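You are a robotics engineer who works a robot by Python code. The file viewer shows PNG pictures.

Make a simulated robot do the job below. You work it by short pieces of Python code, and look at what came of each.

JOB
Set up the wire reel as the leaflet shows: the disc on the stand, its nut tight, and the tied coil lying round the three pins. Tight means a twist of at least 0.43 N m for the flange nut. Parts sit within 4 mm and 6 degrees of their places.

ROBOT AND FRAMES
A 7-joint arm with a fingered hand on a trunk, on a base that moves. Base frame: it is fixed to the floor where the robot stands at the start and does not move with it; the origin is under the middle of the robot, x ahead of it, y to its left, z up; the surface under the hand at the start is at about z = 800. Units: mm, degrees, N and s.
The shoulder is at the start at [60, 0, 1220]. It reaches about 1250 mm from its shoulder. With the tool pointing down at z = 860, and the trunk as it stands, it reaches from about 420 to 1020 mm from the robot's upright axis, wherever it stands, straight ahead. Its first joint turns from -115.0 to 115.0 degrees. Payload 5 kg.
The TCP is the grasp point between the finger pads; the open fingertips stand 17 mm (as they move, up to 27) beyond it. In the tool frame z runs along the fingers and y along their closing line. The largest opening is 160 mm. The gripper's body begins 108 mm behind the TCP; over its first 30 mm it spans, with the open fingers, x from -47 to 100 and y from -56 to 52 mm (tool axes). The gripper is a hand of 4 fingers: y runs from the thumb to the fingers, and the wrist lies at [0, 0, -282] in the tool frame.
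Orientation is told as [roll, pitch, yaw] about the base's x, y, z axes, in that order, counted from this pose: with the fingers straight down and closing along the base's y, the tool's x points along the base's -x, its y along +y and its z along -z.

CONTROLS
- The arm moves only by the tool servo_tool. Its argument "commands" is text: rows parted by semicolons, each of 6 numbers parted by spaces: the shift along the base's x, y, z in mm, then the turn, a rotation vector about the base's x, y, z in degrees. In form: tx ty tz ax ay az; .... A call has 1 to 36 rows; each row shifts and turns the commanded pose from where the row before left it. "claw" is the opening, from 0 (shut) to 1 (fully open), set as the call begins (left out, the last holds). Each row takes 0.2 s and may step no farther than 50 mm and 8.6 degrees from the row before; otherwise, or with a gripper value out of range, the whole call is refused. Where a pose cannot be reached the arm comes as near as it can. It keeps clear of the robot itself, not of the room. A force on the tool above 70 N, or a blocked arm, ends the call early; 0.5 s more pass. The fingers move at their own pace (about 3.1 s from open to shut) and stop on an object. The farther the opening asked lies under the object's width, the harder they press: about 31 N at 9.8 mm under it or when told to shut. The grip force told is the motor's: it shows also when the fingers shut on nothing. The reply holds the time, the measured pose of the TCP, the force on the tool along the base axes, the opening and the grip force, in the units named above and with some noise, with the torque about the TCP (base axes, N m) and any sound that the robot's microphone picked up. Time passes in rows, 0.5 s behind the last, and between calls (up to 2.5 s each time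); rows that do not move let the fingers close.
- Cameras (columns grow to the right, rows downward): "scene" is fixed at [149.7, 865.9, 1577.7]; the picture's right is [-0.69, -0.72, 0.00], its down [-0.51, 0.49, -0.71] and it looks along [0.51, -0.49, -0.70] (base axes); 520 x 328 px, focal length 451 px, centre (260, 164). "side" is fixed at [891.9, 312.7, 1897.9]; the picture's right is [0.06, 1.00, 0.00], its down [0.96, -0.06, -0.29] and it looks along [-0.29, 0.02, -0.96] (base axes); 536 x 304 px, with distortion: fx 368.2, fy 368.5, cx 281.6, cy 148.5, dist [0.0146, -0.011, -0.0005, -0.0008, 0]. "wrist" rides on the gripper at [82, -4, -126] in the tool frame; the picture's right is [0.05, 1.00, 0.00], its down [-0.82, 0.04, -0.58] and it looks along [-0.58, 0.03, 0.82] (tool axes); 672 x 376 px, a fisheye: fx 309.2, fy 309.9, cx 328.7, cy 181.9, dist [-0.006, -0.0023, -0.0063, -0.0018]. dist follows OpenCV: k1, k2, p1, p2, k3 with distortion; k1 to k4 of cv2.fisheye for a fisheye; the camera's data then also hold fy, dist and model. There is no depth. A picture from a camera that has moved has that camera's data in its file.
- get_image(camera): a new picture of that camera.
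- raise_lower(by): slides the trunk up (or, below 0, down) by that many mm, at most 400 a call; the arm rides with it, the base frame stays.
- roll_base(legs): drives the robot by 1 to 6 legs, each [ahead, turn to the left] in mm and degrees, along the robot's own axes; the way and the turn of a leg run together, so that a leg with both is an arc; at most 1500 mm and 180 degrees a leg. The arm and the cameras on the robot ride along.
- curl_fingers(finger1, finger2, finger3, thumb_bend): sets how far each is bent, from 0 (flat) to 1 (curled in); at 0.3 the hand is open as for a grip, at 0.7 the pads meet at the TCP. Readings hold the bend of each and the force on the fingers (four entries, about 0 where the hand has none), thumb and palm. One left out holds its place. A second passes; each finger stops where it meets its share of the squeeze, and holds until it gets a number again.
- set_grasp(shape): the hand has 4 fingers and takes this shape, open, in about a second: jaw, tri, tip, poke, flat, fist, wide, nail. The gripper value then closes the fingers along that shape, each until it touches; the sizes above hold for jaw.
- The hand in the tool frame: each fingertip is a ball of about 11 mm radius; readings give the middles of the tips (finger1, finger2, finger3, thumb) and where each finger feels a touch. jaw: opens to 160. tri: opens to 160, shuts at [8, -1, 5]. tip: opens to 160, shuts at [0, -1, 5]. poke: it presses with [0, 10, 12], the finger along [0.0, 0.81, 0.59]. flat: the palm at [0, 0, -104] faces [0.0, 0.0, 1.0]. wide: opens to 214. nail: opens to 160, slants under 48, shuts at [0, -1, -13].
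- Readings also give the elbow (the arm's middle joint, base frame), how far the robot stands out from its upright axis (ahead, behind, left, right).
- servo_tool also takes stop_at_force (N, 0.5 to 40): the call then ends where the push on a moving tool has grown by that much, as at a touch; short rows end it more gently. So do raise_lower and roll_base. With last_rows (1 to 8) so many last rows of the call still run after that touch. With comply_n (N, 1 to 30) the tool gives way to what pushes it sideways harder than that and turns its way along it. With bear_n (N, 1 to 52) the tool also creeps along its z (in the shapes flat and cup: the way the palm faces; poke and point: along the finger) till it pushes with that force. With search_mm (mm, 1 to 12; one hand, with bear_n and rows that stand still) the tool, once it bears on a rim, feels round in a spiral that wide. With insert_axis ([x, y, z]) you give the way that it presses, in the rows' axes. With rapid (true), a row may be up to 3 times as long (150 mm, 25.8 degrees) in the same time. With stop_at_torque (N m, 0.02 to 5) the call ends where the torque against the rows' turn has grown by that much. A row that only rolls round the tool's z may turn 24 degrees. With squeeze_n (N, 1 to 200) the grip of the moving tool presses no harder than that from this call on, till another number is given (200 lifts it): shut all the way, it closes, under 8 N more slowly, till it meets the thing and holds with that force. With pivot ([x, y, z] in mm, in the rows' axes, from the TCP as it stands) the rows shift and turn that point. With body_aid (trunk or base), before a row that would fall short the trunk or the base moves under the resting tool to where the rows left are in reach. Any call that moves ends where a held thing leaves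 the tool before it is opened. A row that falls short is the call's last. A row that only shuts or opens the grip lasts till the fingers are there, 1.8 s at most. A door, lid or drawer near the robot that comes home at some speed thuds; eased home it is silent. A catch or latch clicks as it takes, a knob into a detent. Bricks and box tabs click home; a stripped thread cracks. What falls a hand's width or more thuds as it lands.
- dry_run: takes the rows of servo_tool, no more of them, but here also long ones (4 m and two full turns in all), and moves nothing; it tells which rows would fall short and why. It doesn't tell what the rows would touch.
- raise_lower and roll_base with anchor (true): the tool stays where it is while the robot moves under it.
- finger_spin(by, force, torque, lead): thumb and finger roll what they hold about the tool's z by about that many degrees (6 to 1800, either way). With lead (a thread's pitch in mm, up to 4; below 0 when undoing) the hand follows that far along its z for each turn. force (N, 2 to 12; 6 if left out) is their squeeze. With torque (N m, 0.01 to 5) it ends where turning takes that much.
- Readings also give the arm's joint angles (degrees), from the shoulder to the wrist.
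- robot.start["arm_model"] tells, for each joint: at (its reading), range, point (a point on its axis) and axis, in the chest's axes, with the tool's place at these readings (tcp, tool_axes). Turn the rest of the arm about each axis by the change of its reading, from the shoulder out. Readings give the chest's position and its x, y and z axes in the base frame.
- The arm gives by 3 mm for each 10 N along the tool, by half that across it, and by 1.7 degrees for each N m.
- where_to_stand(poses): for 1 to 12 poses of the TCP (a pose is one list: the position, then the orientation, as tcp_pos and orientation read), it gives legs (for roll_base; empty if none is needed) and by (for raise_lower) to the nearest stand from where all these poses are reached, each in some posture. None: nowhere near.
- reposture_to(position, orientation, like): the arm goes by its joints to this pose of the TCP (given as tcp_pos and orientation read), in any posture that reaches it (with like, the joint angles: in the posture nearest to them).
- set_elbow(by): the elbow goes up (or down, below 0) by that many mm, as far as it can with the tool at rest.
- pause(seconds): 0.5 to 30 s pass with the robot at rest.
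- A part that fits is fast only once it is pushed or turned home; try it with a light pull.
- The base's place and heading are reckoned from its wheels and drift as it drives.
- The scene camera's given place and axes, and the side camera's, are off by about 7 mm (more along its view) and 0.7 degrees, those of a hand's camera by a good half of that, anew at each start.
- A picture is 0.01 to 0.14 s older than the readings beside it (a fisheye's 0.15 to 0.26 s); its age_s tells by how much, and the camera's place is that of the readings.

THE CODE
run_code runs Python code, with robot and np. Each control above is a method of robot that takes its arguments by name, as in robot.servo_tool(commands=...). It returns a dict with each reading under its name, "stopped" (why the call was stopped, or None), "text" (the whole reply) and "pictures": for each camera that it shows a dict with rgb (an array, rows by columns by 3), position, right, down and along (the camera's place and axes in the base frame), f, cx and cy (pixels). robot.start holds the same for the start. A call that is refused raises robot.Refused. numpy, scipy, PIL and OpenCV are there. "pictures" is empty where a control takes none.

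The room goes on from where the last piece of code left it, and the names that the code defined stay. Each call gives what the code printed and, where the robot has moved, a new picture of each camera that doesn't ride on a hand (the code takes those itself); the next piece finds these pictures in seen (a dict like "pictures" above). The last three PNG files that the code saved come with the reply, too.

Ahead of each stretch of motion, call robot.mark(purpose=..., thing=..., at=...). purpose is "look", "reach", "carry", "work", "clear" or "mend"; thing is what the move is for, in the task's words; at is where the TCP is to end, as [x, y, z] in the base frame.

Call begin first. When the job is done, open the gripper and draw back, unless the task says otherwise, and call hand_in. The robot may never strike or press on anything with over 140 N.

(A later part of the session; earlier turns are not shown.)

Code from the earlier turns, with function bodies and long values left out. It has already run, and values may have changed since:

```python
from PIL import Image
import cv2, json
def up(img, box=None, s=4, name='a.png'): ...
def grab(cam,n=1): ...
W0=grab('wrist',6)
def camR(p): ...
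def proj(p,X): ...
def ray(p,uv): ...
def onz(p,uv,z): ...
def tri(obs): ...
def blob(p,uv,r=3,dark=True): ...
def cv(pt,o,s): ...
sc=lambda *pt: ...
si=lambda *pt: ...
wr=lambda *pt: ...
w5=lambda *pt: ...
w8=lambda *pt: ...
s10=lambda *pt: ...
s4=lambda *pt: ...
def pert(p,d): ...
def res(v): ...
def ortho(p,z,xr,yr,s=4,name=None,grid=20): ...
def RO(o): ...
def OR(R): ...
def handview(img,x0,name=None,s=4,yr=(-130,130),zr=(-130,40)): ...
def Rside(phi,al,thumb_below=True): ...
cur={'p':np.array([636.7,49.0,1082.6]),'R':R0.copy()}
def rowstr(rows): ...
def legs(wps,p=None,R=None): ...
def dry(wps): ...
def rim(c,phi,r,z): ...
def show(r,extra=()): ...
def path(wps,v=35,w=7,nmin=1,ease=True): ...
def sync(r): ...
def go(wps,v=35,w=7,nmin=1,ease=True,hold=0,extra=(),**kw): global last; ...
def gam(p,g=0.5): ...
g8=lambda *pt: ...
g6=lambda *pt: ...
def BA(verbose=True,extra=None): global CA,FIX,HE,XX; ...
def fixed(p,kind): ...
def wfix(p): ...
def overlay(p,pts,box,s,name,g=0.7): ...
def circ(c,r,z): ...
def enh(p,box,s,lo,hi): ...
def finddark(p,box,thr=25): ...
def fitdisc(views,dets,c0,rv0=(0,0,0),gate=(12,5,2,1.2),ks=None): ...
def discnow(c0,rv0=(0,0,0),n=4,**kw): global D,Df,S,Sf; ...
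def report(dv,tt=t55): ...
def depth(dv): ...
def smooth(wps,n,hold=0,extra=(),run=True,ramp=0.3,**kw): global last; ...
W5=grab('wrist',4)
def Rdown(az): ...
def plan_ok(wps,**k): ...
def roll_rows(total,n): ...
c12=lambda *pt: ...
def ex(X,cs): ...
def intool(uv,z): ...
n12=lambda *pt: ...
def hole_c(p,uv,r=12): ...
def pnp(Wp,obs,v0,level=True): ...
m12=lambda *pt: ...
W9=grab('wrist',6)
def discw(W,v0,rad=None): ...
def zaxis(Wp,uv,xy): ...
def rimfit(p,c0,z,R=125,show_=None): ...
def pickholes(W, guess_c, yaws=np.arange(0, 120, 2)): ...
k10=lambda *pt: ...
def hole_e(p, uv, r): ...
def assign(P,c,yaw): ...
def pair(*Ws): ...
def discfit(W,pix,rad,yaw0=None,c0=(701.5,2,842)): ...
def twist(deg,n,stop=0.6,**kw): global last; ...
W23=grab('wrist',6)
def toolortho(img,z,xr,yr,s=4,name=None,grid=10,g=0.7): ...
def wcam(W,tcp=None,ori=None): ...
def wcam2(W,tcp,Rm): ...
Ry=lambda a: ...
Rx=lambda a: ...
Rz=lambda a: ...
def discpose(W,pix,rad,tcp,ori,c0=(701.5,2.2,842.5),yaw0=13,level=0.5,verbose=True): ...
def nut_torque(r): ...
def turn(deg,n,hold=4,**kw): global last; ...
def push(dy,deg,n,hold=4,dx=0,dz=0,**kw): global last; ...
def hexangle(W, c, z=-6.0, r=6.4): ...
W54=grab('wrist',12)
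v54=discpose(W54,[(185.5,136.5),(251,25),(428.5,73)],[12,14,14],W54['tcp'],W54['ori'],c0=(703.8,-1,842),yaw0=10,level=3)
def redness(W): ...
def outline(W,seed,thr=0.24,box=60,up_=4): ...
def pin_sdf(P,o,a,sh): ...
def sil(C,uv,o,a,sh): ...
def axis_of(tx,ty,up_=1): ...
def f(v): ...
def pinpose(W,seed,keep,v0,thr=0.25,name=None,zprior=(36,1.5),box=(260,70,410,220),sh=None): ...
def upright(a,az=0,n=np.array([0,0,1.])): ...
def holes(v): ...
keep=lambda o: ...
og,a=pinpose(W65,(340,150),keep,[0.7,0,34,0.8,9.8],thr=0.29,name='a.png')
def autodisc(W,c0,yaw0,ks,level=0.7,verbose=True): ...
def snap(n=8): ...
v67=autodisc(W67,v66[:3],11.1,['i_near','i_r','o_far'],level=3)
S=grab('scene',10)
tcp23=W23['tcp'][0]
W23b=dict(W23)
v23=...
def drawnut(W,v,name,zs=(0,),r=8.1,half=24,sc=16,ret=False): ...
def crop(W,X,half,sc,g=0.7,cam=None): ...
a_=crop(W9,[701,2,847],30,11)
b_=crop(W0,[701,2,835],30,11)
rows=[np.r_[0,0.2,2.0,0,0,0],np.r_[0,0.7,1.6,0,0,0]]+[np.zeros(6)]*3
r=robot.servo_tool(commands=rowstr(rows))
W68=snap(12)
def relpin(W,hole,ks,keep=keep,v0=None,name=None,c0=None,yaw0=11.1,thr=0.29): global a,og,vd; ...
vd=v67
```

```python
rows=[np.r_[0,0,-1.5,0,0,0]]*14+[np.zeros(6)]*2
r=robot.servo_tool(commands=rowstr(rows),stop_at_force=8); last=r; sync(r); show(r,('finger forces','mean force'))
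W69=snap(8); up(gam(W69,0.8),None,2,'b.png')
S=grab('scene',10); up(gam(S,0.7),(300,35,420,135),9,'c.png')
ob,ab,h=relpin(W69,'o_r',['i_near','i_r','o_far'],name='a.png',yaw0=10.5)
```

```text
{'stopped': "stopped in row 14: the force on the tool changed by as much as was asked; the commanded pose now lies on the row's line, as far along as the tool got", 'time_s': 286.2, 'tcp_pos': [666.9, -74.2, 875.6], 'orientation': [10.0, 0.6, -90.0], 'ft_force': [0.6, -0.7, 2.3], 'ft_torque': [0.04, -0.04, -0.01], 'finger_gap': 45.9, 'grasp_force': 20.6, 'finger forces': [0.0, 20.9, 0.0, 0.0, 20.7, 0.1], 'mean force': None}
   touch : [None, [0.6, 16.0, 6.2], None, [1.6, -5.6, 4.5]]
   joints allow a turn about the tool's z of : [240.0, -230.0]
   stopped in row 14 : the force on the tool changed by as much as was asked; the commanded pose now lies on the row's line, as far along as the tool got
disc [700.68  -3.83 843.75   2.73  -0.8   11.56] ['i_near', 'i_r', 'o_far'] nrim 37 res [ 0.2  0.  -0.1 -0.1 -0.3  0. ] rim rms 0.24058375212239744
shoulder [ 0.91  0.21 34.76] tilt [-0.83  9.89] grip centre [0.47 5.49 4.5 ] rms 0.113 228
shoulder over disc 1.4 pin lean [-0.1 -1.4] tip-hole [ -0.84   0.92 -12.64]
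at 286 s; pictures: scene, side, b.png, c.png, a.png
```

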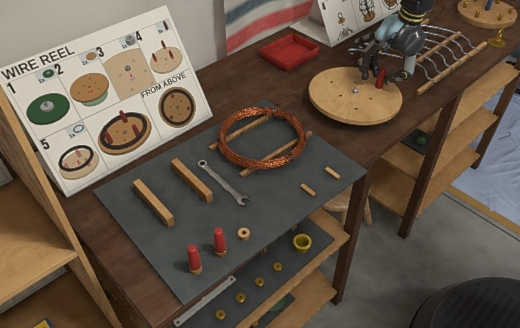

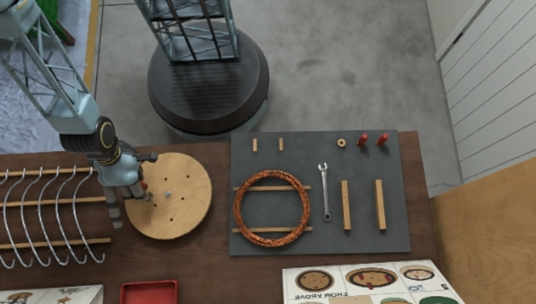

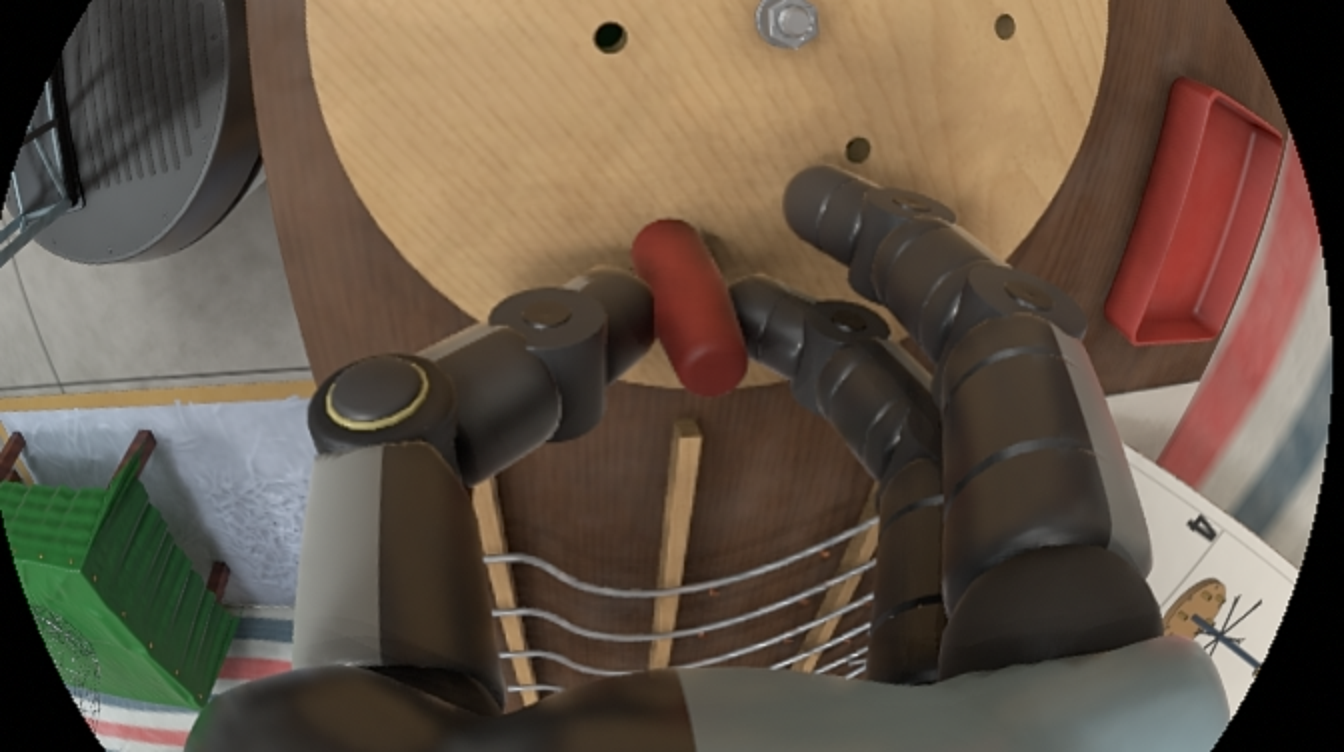

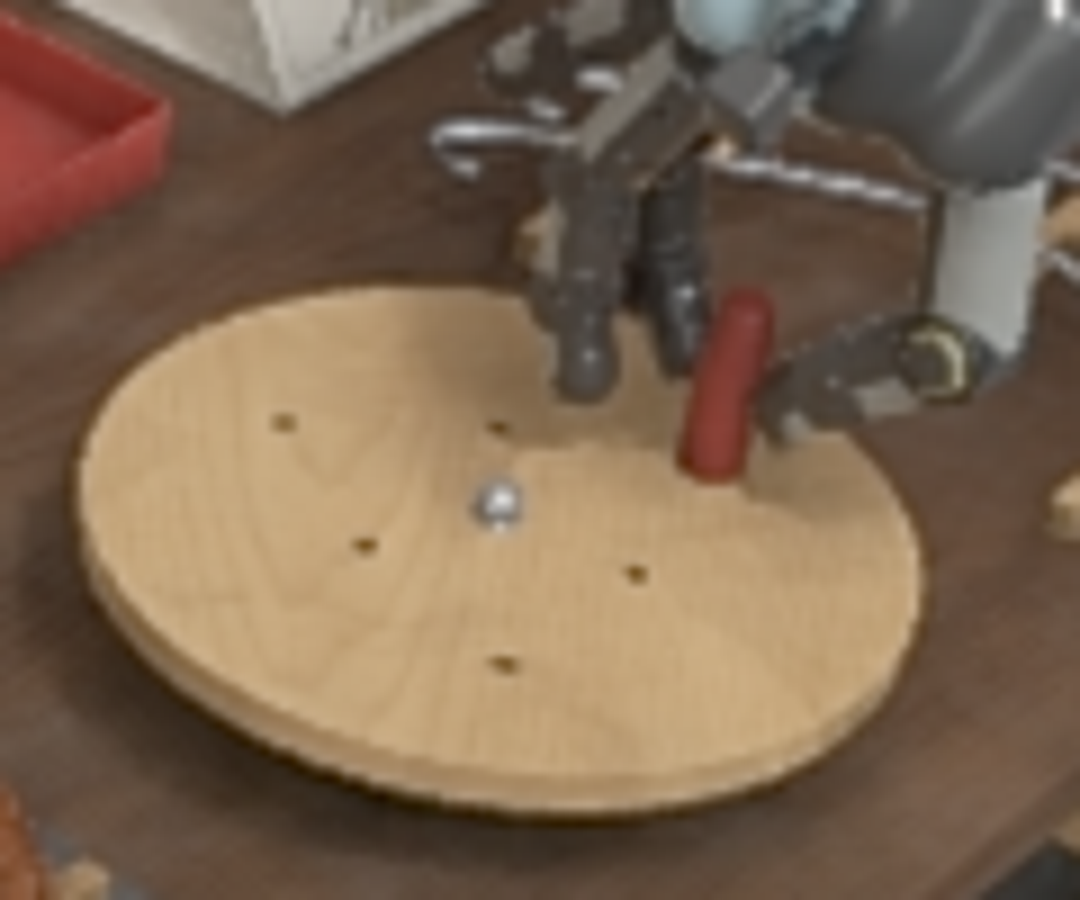

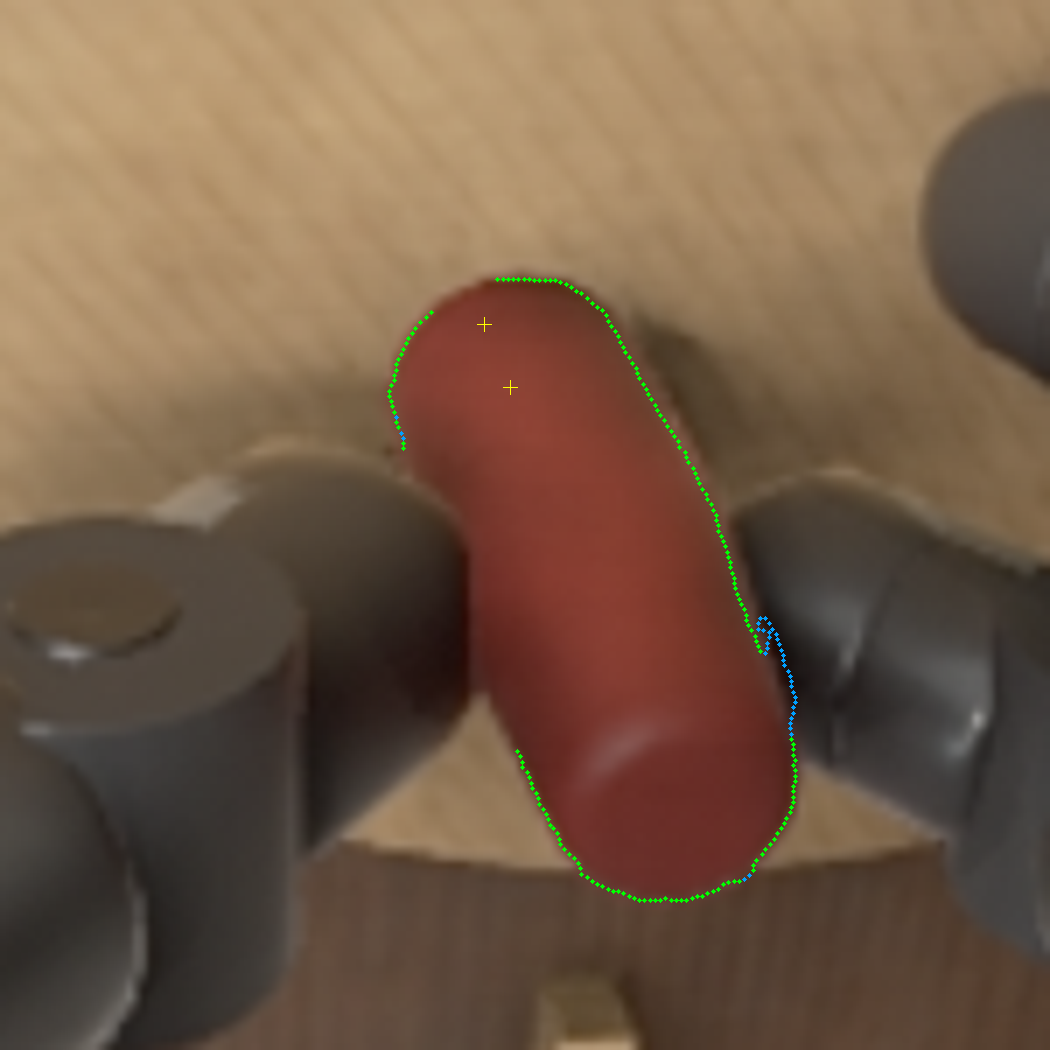

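```python
r=robot.servo_tool(commands=rowstr([np.zeros(6)]*6),bear_n=16,insert_axis=[0,0,-1]); last=r; sync(r); show(r,('finger forces','mean force','fingertips'))
W70=snap(8); up(gam(W70,0.8),None,2,'b.png')
ob,ab,h=relpin(W70,'o_r',['i_near','i_r','o_far'],name=None,yaw0=11.5)
S=grab('scene',10); up(gam(S,0.7),(300,35,420,135),9,'c.png')
```

```text
{'stopped': None, 'time_s': 287.6, 'tcp_pos': [667.5, -75.3, 873.9], 'orientation': [10.3, 0.7, -90.1], 'ft_force': [-1.5, -0.8, 16.2], 'ft_torque': [0.07, -0.09, 0.0], 'finger_gap': 45.8, 'grasp_force': 24.7, 'finger forces': [0.0, 23.4, 0.0, 0.0, 24.7, 0.0], 'mean force': [-1.15, -0.66, 12.52], 'fingertips': [[29.7, 37.6, 11.9], [-0.2, 23.0, 6.9], [-29.6, 126.2, -15.9], [0.3, -13.9, 1.6]]}
   touch : [None, [0.9, 15.3, 5.8], None, [1.2, -5.1, 3.6]]
   joints allow a turn about the tool's z of : [240.0, -230.0]
disc [701.24  -4.08 843.59   3.12  -0.72  11.79] ['i_near', 'i_r', 'o_far'] nrim 39 res [ 0.2  0.  -0.1 -0.1 -0.2  0. ] rim rms 0.6209165191643986
shoulder [ 2.22  0.52 32.6 ] tilt [-1.73  9.79] grip centre [1.37 5.37 4.5 ] rms 0.105 230
shoulder over disc 2.5 pin lean [-0.5 -2.4] tip-hole [ -0.87   1.73 -11.5 ]
at 288 s; pictures: scene, side, b.png, c.png
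```

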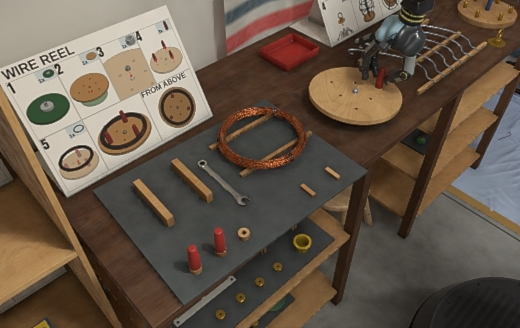

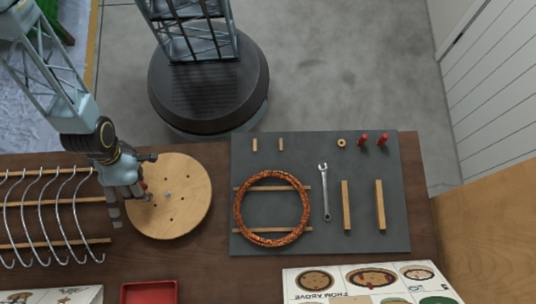

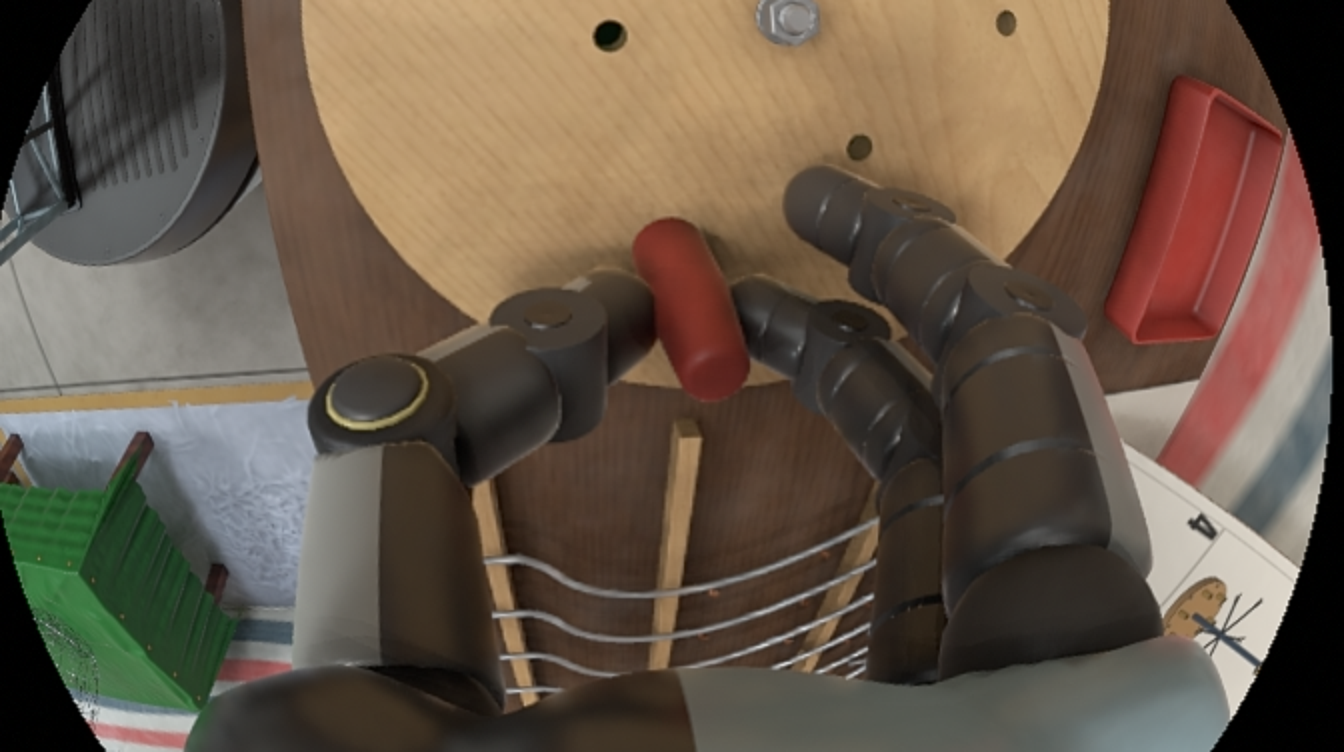

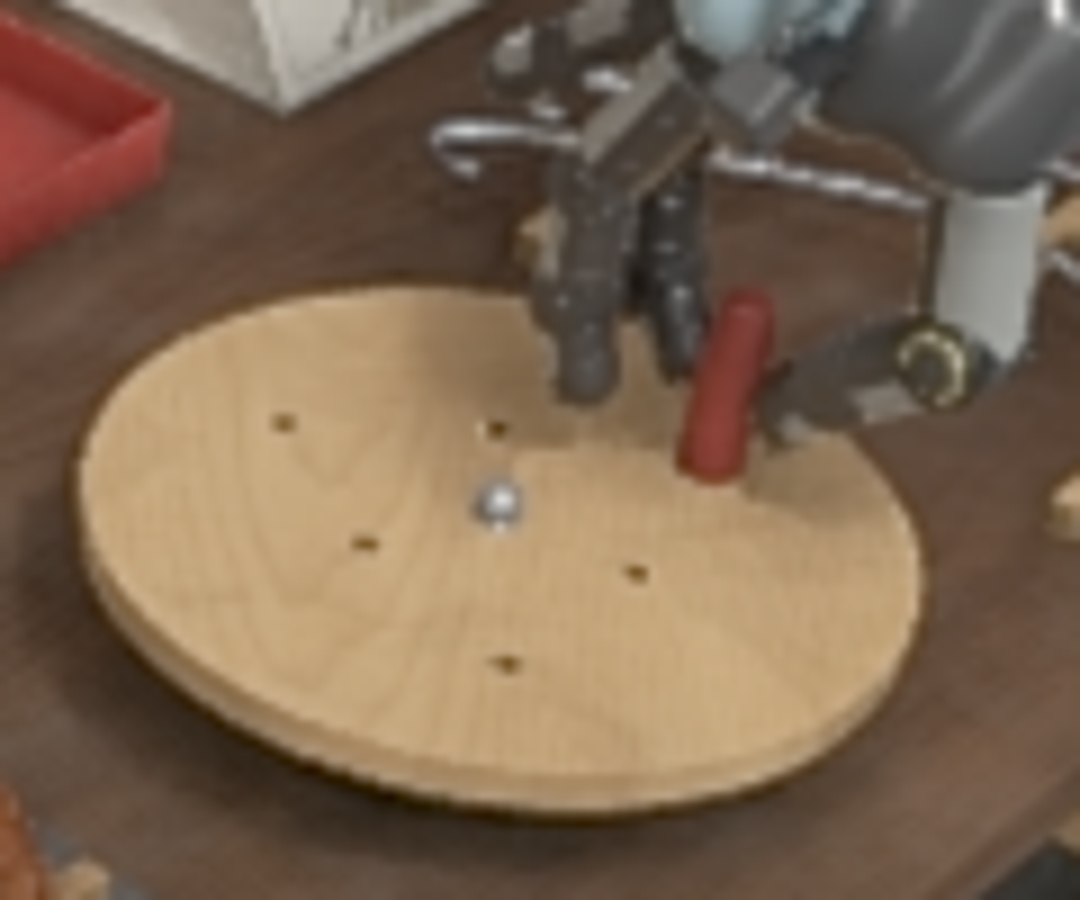

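```python
r=robot.servo_tool(commands=rowstr([np.r_[0,0.5,2.3,0,0,0]]*3)); last=r; sync(r); show(r,('finger forces',))
r=robot.servo_tool(commands=rowstr([np.r_[0,0.3,1.3,0,0,0]]*6+[np.zeros(6)]*3),stop_at_force=4); last=r; sync(r); show(r,('finger forces','mean force'))
W71=snap(8); up(gam(W71,0.8),None,2,'b.png')
ob,ab,h=relpin(W71,'o_r',['i_near','i_r','o_far'],name=None,yaw0=11.5)
S=grab('scene',10); up(gam(S,0.7),(300,35,420,135),9,'c.png')
```

```text
{'stopped': None, 'time_s': 288.4, 'tcp_pos': [666.8, -73.6, 877.3], 'orientation': [10.1, 0.7, -90.1], 'ft_force': [0.4, -0.9, 2.0], 'ft_torque': [0.03, -0.04, -0.03], 'finger_gap': 45.5, 'grasp_force': 21.1, 'finger forces': [0.1, 21.2, 0.0, 0.1, 20.8, 0.0]}
   touch : [None, [0.5, 16.3, 5.2], None, [1.0, -4.6, 4.3]]
   joints allow a turn about the tool's z of : [240.0, -230.0]
{'stopped': None, 'time_s': 290.4, 'tcp_pos': [668.5, -70.5, 883.9], 'orientation': [9.9, 0.5, -90.2], 'ft_force': [-1.0, -1.0, -0.3], 'ft_torque': [-0.01, 0.01, 0.0], 'finger_gap': 46.0, 'grasp_force': 20.3, 'finger forces': [0.1, 20.2, 0.0, 0.0, 20.4, 0.0], 'mean force': [-0.27, -0.61, -0.37]}
   touch : [None, [0.5, 16.2, 5.7], None, [0.4, -6.0, 4.6]]
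   joints allow a turn about the tool's z of : [240.0, -230.0]
disc [702.44  -1.86 843.1    0.25   0.15  10.87] ['i_near', 'i_r', 'o_far'] nrim 39 res [ 0.3  0.  -0.1 -0.1 -0.3  0. ] rim rms 0.12104070622668367
shoulder [ 0.27 -0.1  34.39] tilt [ 1.09 10.22] grip centre [0.84 5.29 4.5 ] rms 0.094 224
shoulder over disc 7.1 pin lean [0.3 0.6] tip-hole [-0.67  1.21 -6.86]
at 290 s; pictures: scene, side, b.png, c.png
```

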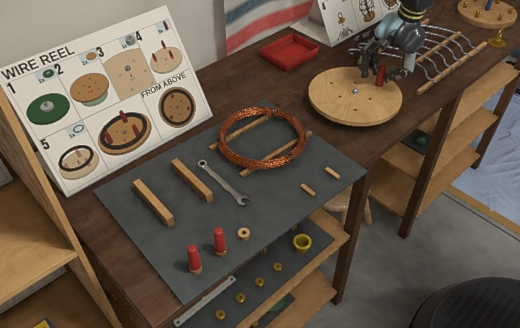

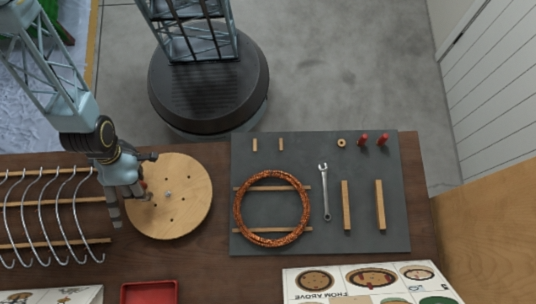

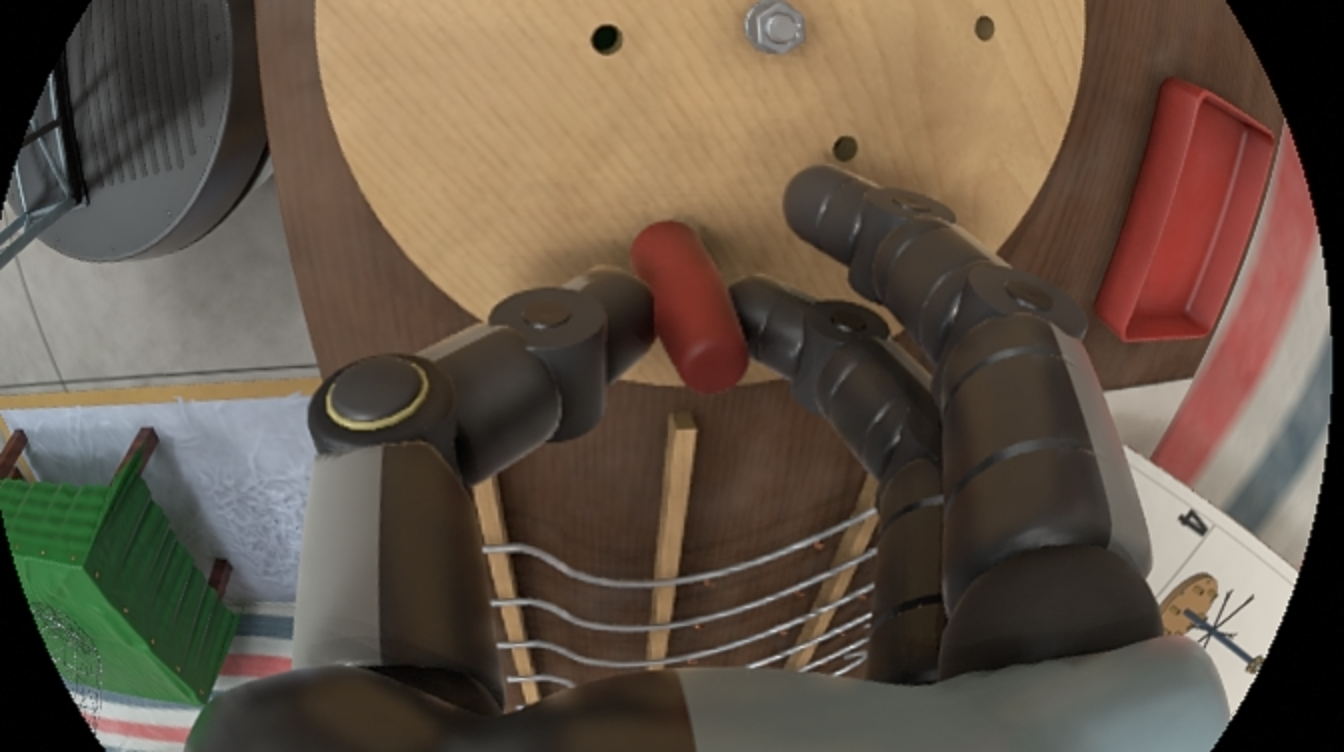

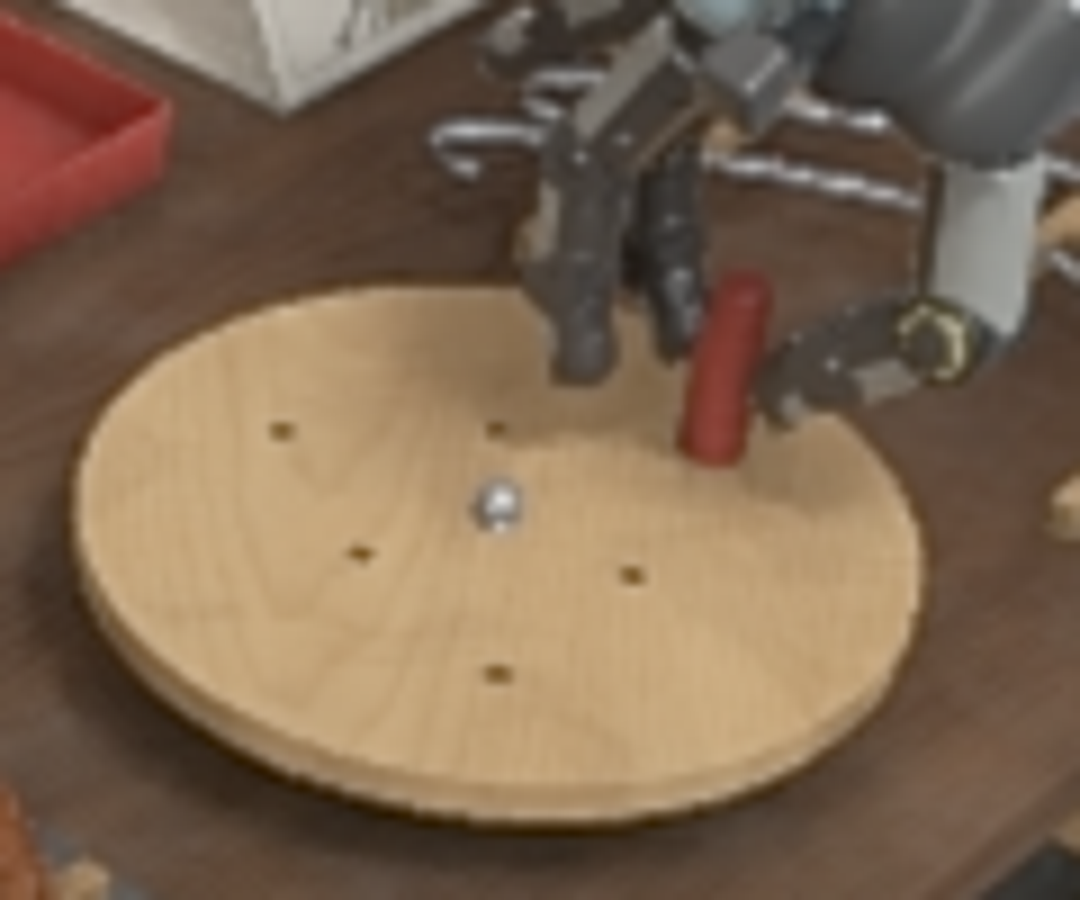

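```python
rows=[np.r_[0,-0.2,2.0,0,0,0],np.r_[0,-0.3,3.5,0,0,0],np.r_[0,0,3.5,0,0,0],np.r_[0,0,2.0,0,0,0]]+[np.zeros(6)]*2
r=robot.servo_tool(commands=rowstr(rows)); last=r; sync(r); show(r,('finger forces','mean force'))
W72=snap(12)
ob,ab,h=relpin(W72,'o_r',['i_near','i_r','o_far'],name='a.png',yaw0=10.9)
S=grab('scene',30); up(gam(S,0.7),(365,55,400,100),22,'c.png')
```

```text
{'stopped': None, 'time_s': 291.7, 'tcp_pos': [667.6, -70.7, 893.7], 'orientation': [10.0, 0.5, -90.2], 'ft_force': [0.0, -1.2, 0.6], 'ft_torque': [0.02, -0.02, -0.01], 'finger_gap': 46.0, 'grasp_force': 20.0, 'finger forces': [0.0, 20.2, 0.0, 0.0, 20.0, 0.0], 'mean force': [-0.36, -0.15, -0.27]}
   touch : [None, [0.9, 15.9, 5.5], None, [0.8, -5.4, 4.0]]
   joints allow a turn about the tool's z of : [240.0, -230.0]
disc [701.27  -2.14 842.44   0.13   0.07  10.86] ['i_near', 'i_r', 'o_far'] nrim 36 res [ 0.2  0.  -0.1 -0.1 -0.2  0. ] rim rms 0.7649291699143869
shoulder [ 0.99  0.09 34.55] tilt [-0.48  9.99] grip centre [0.74 5.39 4.5 ] rms 0.088 222
shoulder over disc 17.4 pin lean [-0. -1.] tip-hole [-0.02  2.38  3.38]
at 292 s; pictures: scene, side, a.png, c.png
```

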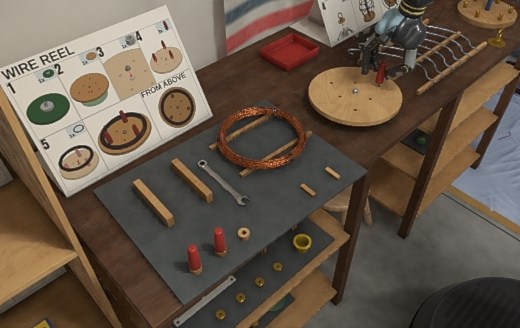

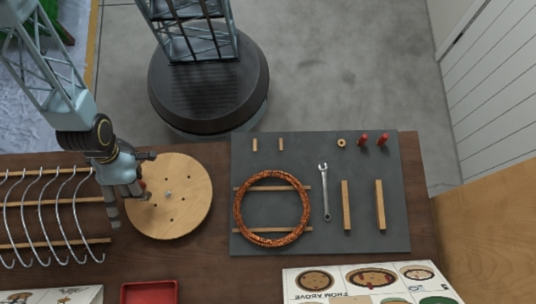

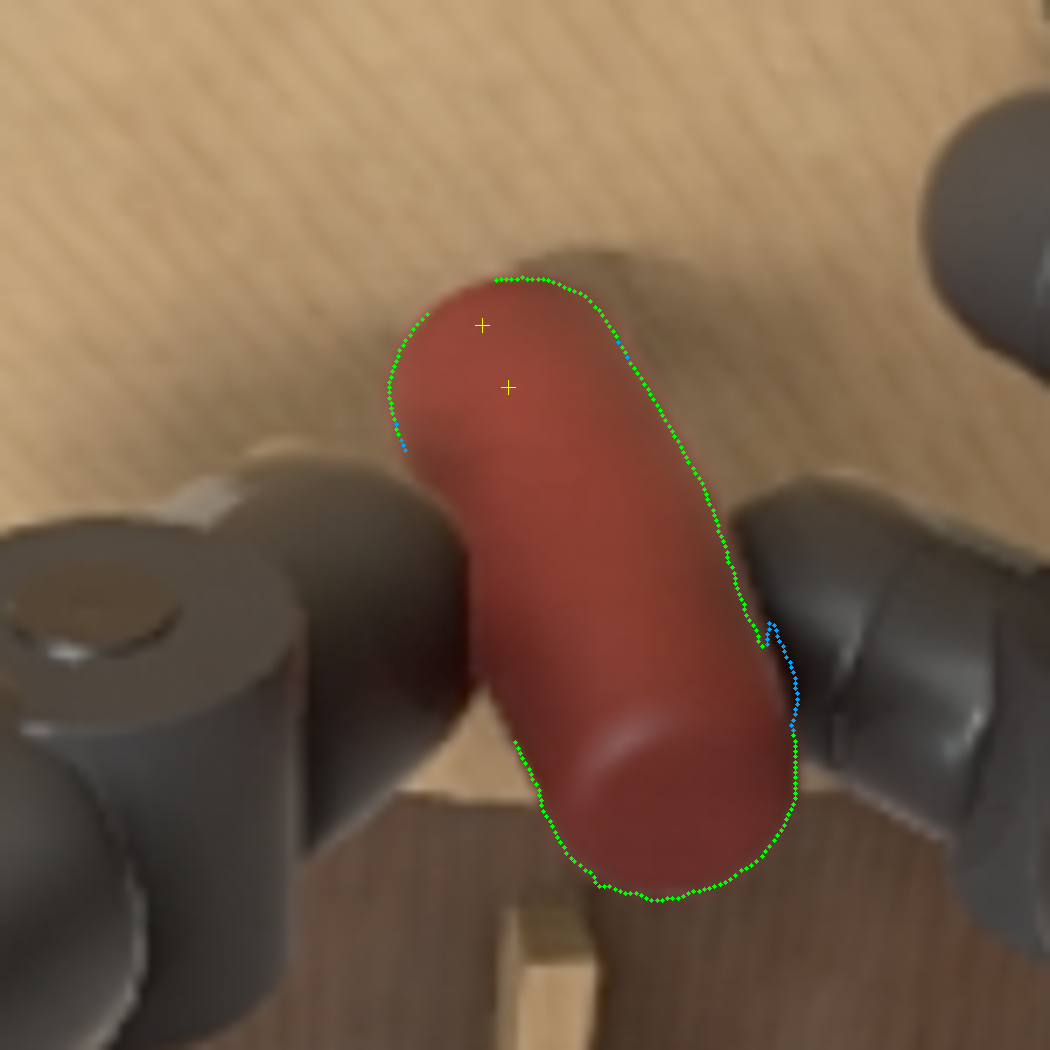

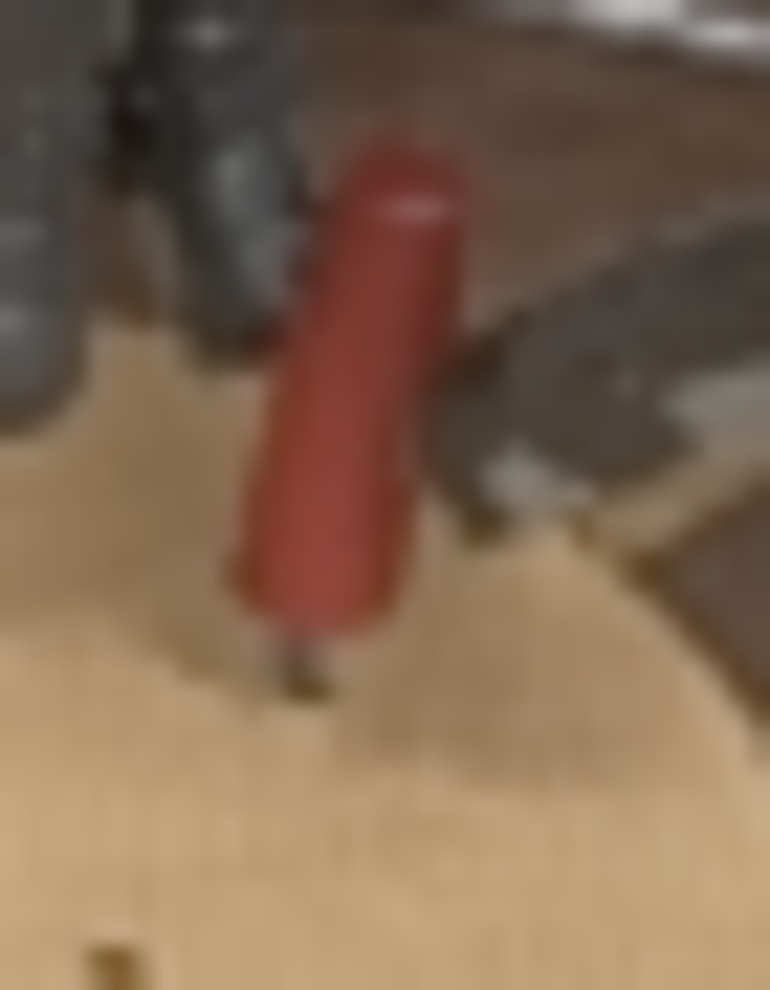

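```python
rows=[np.r_[0,-0.8,-1.6,0,0,0],np.r_[0,-0.6,-1.6,0,0,0]]+[np.zeros(6)]*2
r=robot.servo_tool(commands=rowstr(rows),stop_at_force=3); last=r; sync(r); show(r,('finger forces','mean force'))
W73=snap(12)
ob,ab,h=relpin(W73,'o_r',['i_near','i_r','o_far'],name=None,yaw0=10.9)
```

```text
{'stopped': None, 'time_s': 292.8, 'tcp_pos': [666.3, -72.6, 890.3], 'orientation': [10.0, 0.5, -90.2], 'ft_force': [0.1, -0.2, -0.3], 'ft_torque': [-0.01, 0.04, -0.01], 'finger_gap': 46.0, 'grasp_force': 20.2, 'finger forces': [0.0, 20.2, 0.0, 0.1, 20.2, 0.0], 'mean force': [0.18, 0.07, 0.24]}
   touch : [None, [0.7, 15.4, 5.4], None, [1.0, -6.1, 3.2]]
   joints allow a turn about the tool's z of : [240.0, -230.0]
disc [699.89  -2.74 841.49   0.3    0.1   10.84] ['i_near', 'i_r', 'o_far'] nrim 35 res [ 0.3  0.  -0.2 -0.2 -0.2  0. ] rim rms 0.6303687507276367
shoulder [ 0.97  0.11 34.71] tilt [-0.61 10.  ] grip centre [0.65 5.44 4.5 ] rms 0.107 223
shoulder over disc 15.0 pin lean [-0.  -1.1] tip-hole [0.12 1.09 0.97]
at 293 s; pictures: scene, side
```

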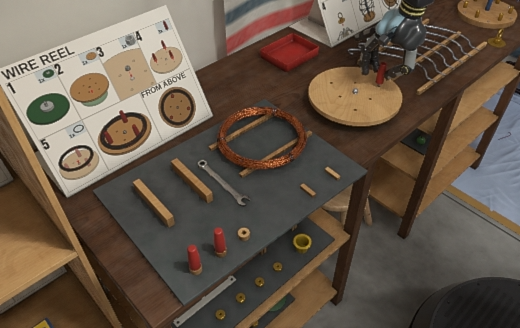

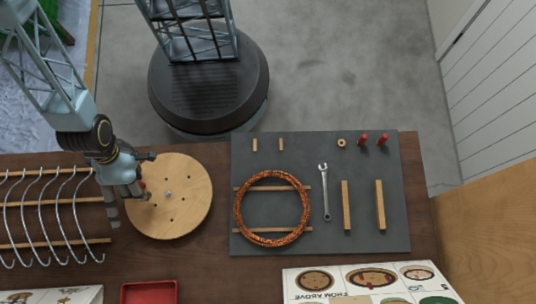

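```python
rows=[np.r_[-0.5,-0.4,-1.0,0,0,0]]+[np.r_[0,0,-1.8,0,0,0]]*11+[np.zeros(6)]*2
r=robot.servo_tool(commands=rowstr(rows),stop_at_force=2.5); last=r; sync(r); show(r,('finger forces','mean force'))
W74=snap(8)
ob,ab,h=relpin(W74,'o_r',['i_near','i_r','o_far'],name=None,yaw0=10.9)
```

```text
{'stopped': "stopped in row 11: the force on the tool changed by as much as was asked; the commanded pose now lies on the row's line, as far along as the tool got", 'time_s': 295.5, 'tcp_pos': [666.1, -73.8, 876.8], 'orientation': [10.0, 0.6, -90.2], 'ft_force': [0.5, 0.5, 1.2], 'ft_torque': [0.06, 0.02, -0.01], 'finger_gap': 46.0, 'grasp_force': 20.4, 'finger forces': [0.0, 20.5, 0.0, 0.0, 20.3, 0.0], 'mean force': None}
   touch : [None, [1.4, 16.3, 6.4], None, [1.2, -6.0, 4.3]]
   joints allow a turn about the tool's z of : [240.0, -230.0]
   stopped in row 11 : the force on the tool changed by as much as was asked; the commanded pose now lies on the row's line, as far along as the tool got
disc [700.56  -3.17 842.87   1.2   -0.15  10.86] ['i_near', 'i_r', 'o_far'] nrim 40 res [ 0.3  0.  -0.1 -0.1 -0.3 -0. ] rim rms 0.5732817889696864
shoulder [ 1.09  0.13 34.58] tilt [-0.7  10.09] grip centre [0.72 5.48 4.5 ] rms 0.116 228
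shoulder over disc 1.4 pin lean [ 0.1 -1.3] tip-hole [ -0.8    0.53 -12.56]
at 296 s; pictures: scene, side
```

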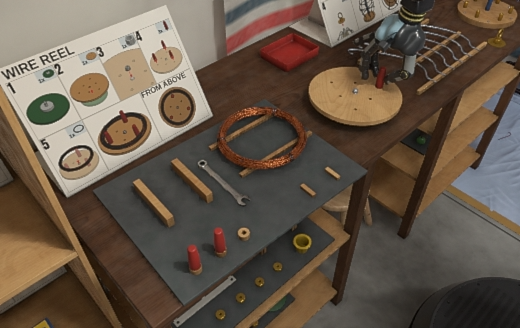

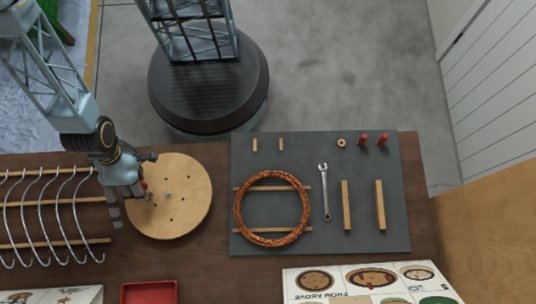

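```python
r=robot.servo_tool(commands=rowstr([np.r_[0,-0.3,0,0.5,-0.15,0]]*3+[np.zeros(6)]*5),bear_n=30,insert_axis=[0.01,0.04,-1]); last=r; sync(r); show(r,('finger forces','mean force','fingertips'))
W75=snap(8)
ob,ab,h=relpin(W75,'o_r',['i_near','i_r','o_far'],name='a.png',yaw0=11.2)
S=grab('scene',10); up(gam(S,0.7),(300,35,420,135),9,'c.png')
```

```text
{'stopped': None, 'time_s': 297.3, 'tcp_pos': [666.7, -74.7, 871.9], 'orientation': [10.9, 2.1, -90.1], 'ft_force': [-5.5, -2.0, 27.6], 'ft_torque': [0.03, -0.19, 0.01], 'finger_gap': 74.4, 'grasp_force': 27.8, 'finger forces': [0.1, 26.4, 0.0, 0.0, 29.7, 0.1], 'mean force': [-4.51, -1.87, 27.12], 'fingertips': [[30.1, 69.8, 9.9], [0.4, 24.8, 7.1], [-29.6, 126.2, -15.9], [0.3, -12.8, 1.3]]}
   touch : [None, [1.1, 17.4, 5.8], None, [1.2, -4.9, 3.5]]
   joints allow a turn about the tool's z of : [250.0, -230.0]
disc [701.43  -3.94 843.18   3.27  -0.65  11.16] ['i_near', 'i_r', 'o_far'] nrim 41 res [ 0.2  0.  -0.1 -0.1 -0.2  0. ] rim rms 0.1605415183511968
shoulder [ 1.74  1.02 31.09] tilt [-0.23 10.44] grip centre [1.64 5.92 4.5 ] rms 0.1 242
shoulder over disc 2.7 pin lean [-0.5 -2.3] tip-hole [ -0.57   2.11 -11.24]
at 297 s; pictures: scene, side, a.png, c.png
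```

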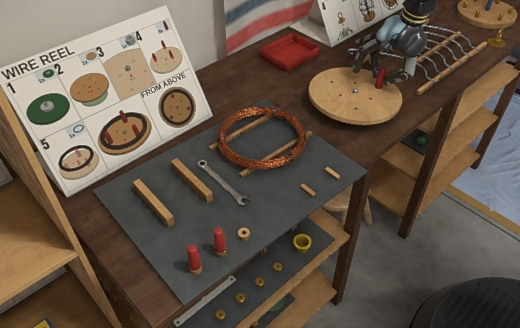

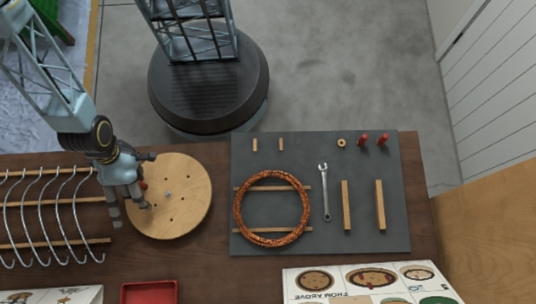

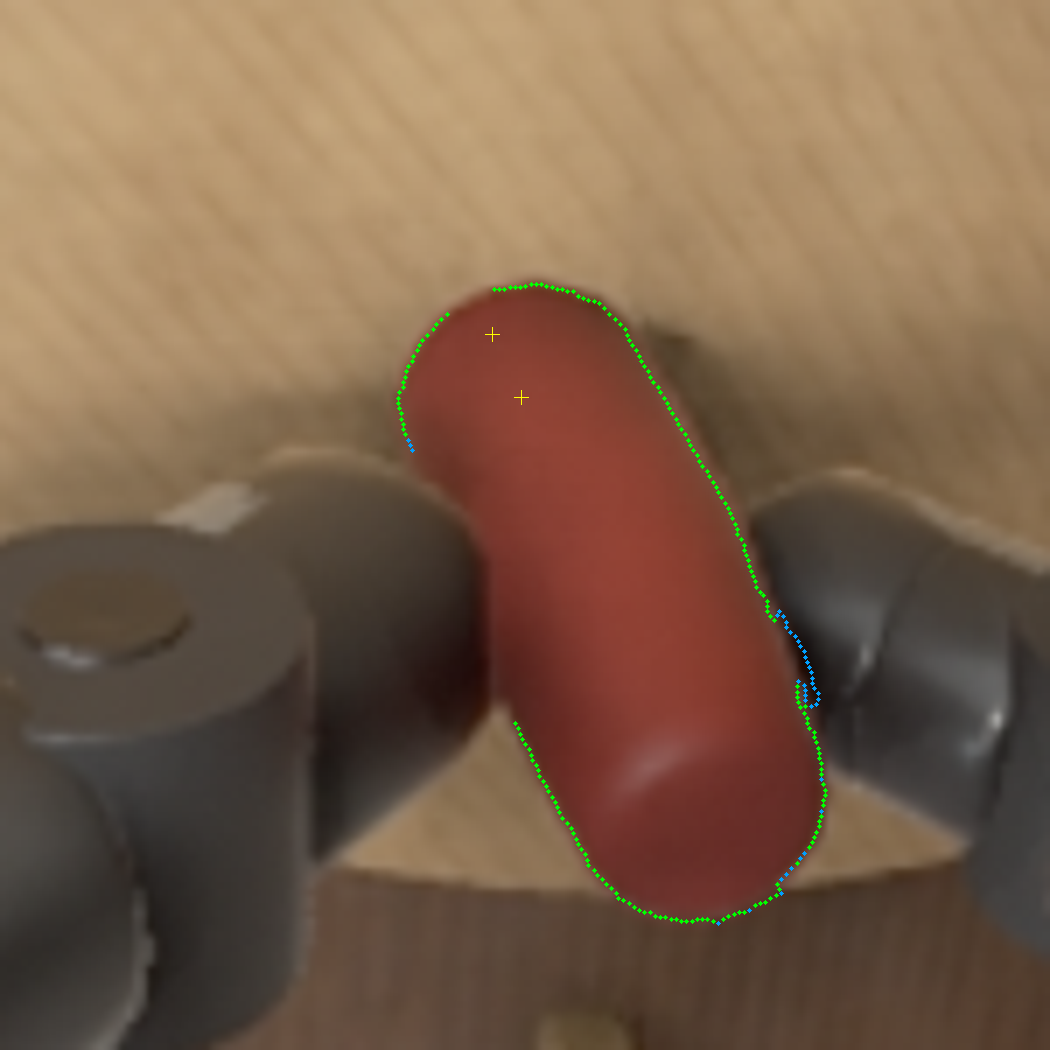

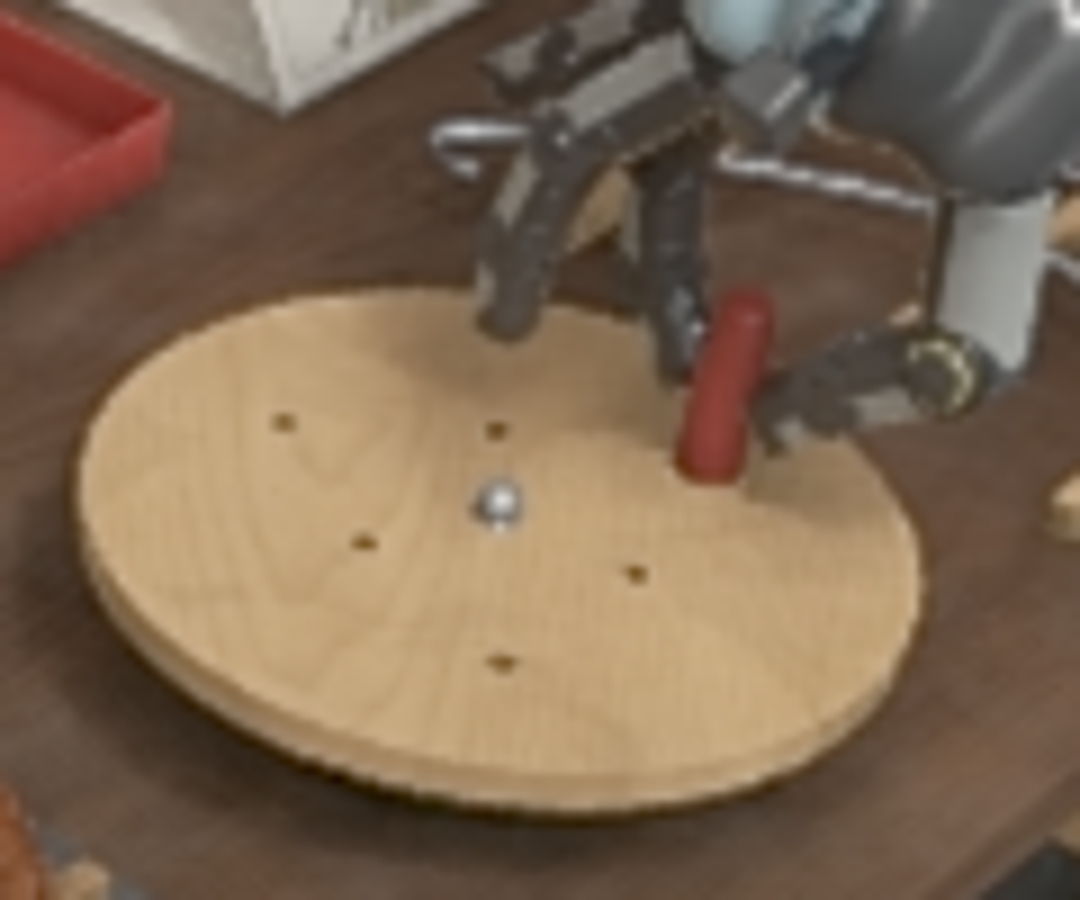

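```python
r=robot.servo_tool(commands=rowstr([np.r_[0,0.45,3.0,-0.37,0.11,0]]*4+[np.r_[0,0.1,1.6,0,0,0]]*4+[np.zeros(6)]*3)); last=r; sync(r); show(r,('finger forces','mean force'))
W76=snap(8)
ob,ab,h=relpin(W76,'o_r',['i_near','i_r','o_far'],name=None,yaw0=11.2)
```

```text
{'stopped': None, 'time_s': 299.6, 'tcp_pos': [665.7, -70.8, 880.2], 'orientation': [9.9, 0.7, -89.8], 'ft_force': [-0.7, -0.7, -0.8], 'ft_torque': [-0.02, 0.0, -0.01], 'finger_gap': 75.8, 'grasp_force': 20.0, 'finger forces': [0.0, 20.3, 0.1, 0.0, 20.3, 0.0], 'mean force': [0.0, -0.89, -0.54]}
   touch : [None, [0.7, 15.4, 7.2], None, [1.3, -4.6, 3.7]]
   joints allow a turn about the tool's z of : [240.0, -230.0]
disc [700.97  -2.22 843.15   0.37   0.19  10.67] ['i_near', 'i_r', 'o_far'] nrim 39 res [ 0.2  0.  -0.1 -0.1 -0.2  0. ] rim rms 0.1414340318793504
shoulder [ 0.73  0.46 32.68] tilt [2.2  9.83] grip centre [1.82 5.35 4.5 ] rms 0.088 227
shoulder over disc 5.3 pin lean [-0.1  1.5] tip-hole [-1.4   1.55 -8.7 ]
at 300 s; pictures: scene, side
```

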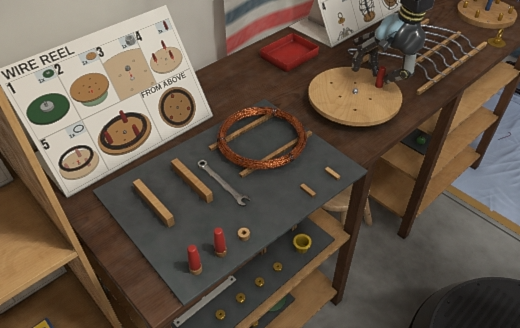

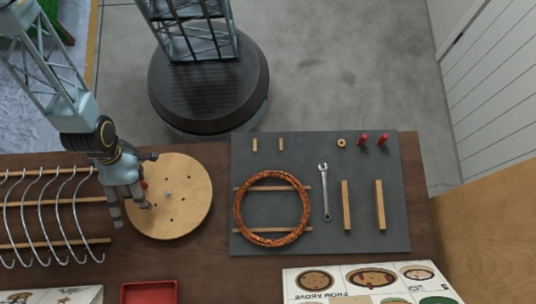

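```python
r=robot.servo_tool(commands=rowstr([np.r_[0.2,-0.4,-1.5,0,0,0]]*5+[np.zeros(6)]),stop_at_force=2.5); last=r; sync(r); show(r,('finger forces',))
robot.mark(purpose="clear",thing="first red pin",at=[660,-50,940])
p0=cur['p'].copy(); Rc=cur['R'].copy()
wp=[(p0+[3,0,28],Rc),(p0+[2,6,52],Rdown(0)@Rx(-6)),((660,-40,942),Rdown(0))]
pts=smooth(wp,9,run=False); rows=[np.zeros(6)]+legs(pts)
r=robot.servo_tool(commands=rowstr(rows),claw=42/160); last=r; cur['p'],cur['R']=pts[-1]; show(r)
robot.mark(purpose="reach",thing="second red pin",at=[579,577,861])
r=robot.set_grasp(shape='tip'); last=r; show(r)
W77=snap(6); up(gam(W77,0.8),None,2,'a.png')
S=grab('scene',10); up(gam(S,0.7),(300,35,420,135),9,'c.png')
```

```text
{'stopped': "stopped in row 5: the force on the tool changed by as much as was asked; the commanded pose now lies on the row's line, as far along as the tool got", 'time_s': 301.0, 'tcp_pos': [667.2, -73.8, 876.2], 'orientation': [10.0, 0.8, -89.6], 'ft_force': [0.4, -0.7, 2.9], 'ft_torque': [0.01, -0.05, 0.0], 'finger_gap': 75.7, 'grasp_force': 21.2, 'finger forces': [0.0, 20.7, 0.1, 0.0, 20.9, 0.1]}
   touch : [None, [0.6, 15.7, 6.9], None, [0.1, -5.1, 4.0]]
   joints allow a turn about the tool's z of : [240.0, -230.0]
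   stopped in row 5 : the force on the tool changed by as much as was asked; the commanded pose now lies on the row's line, as far along as the tool got
max step (np.float64(12.51379040319323), np.float64(2.2139255255879196)) every row is in reach
{'stopped': None, 'time_s': 303.5, 'tcp_pos': [660.5, -39.1, 941.8], 'orientation': [0.0, 0.2, -90.1], 'ft_force': [0.1, 1.8, -0.6], 'ft_torque': [-0.06, 0.01, -0.02], 'finger_gap': 40.1, 'grasp_force': 0.1}
   joints allow a turn about the tool's z of : [230.0, -220.0]
{'stopped': None, 'time_s': 304.4, 'tcp_pos': [660.7, -38.8, 941.8], 'orientation': [0.0, 0.3, -90.1], 'ft_force': [-0.5, 0.0, -0.2], 'ft_torque': [0.0, 0.0, -0.02], 'finger_gap': 160.0, 'grasp_force': 0.1}
at 304 s; pictures: scene, side, a.png, c.png
```

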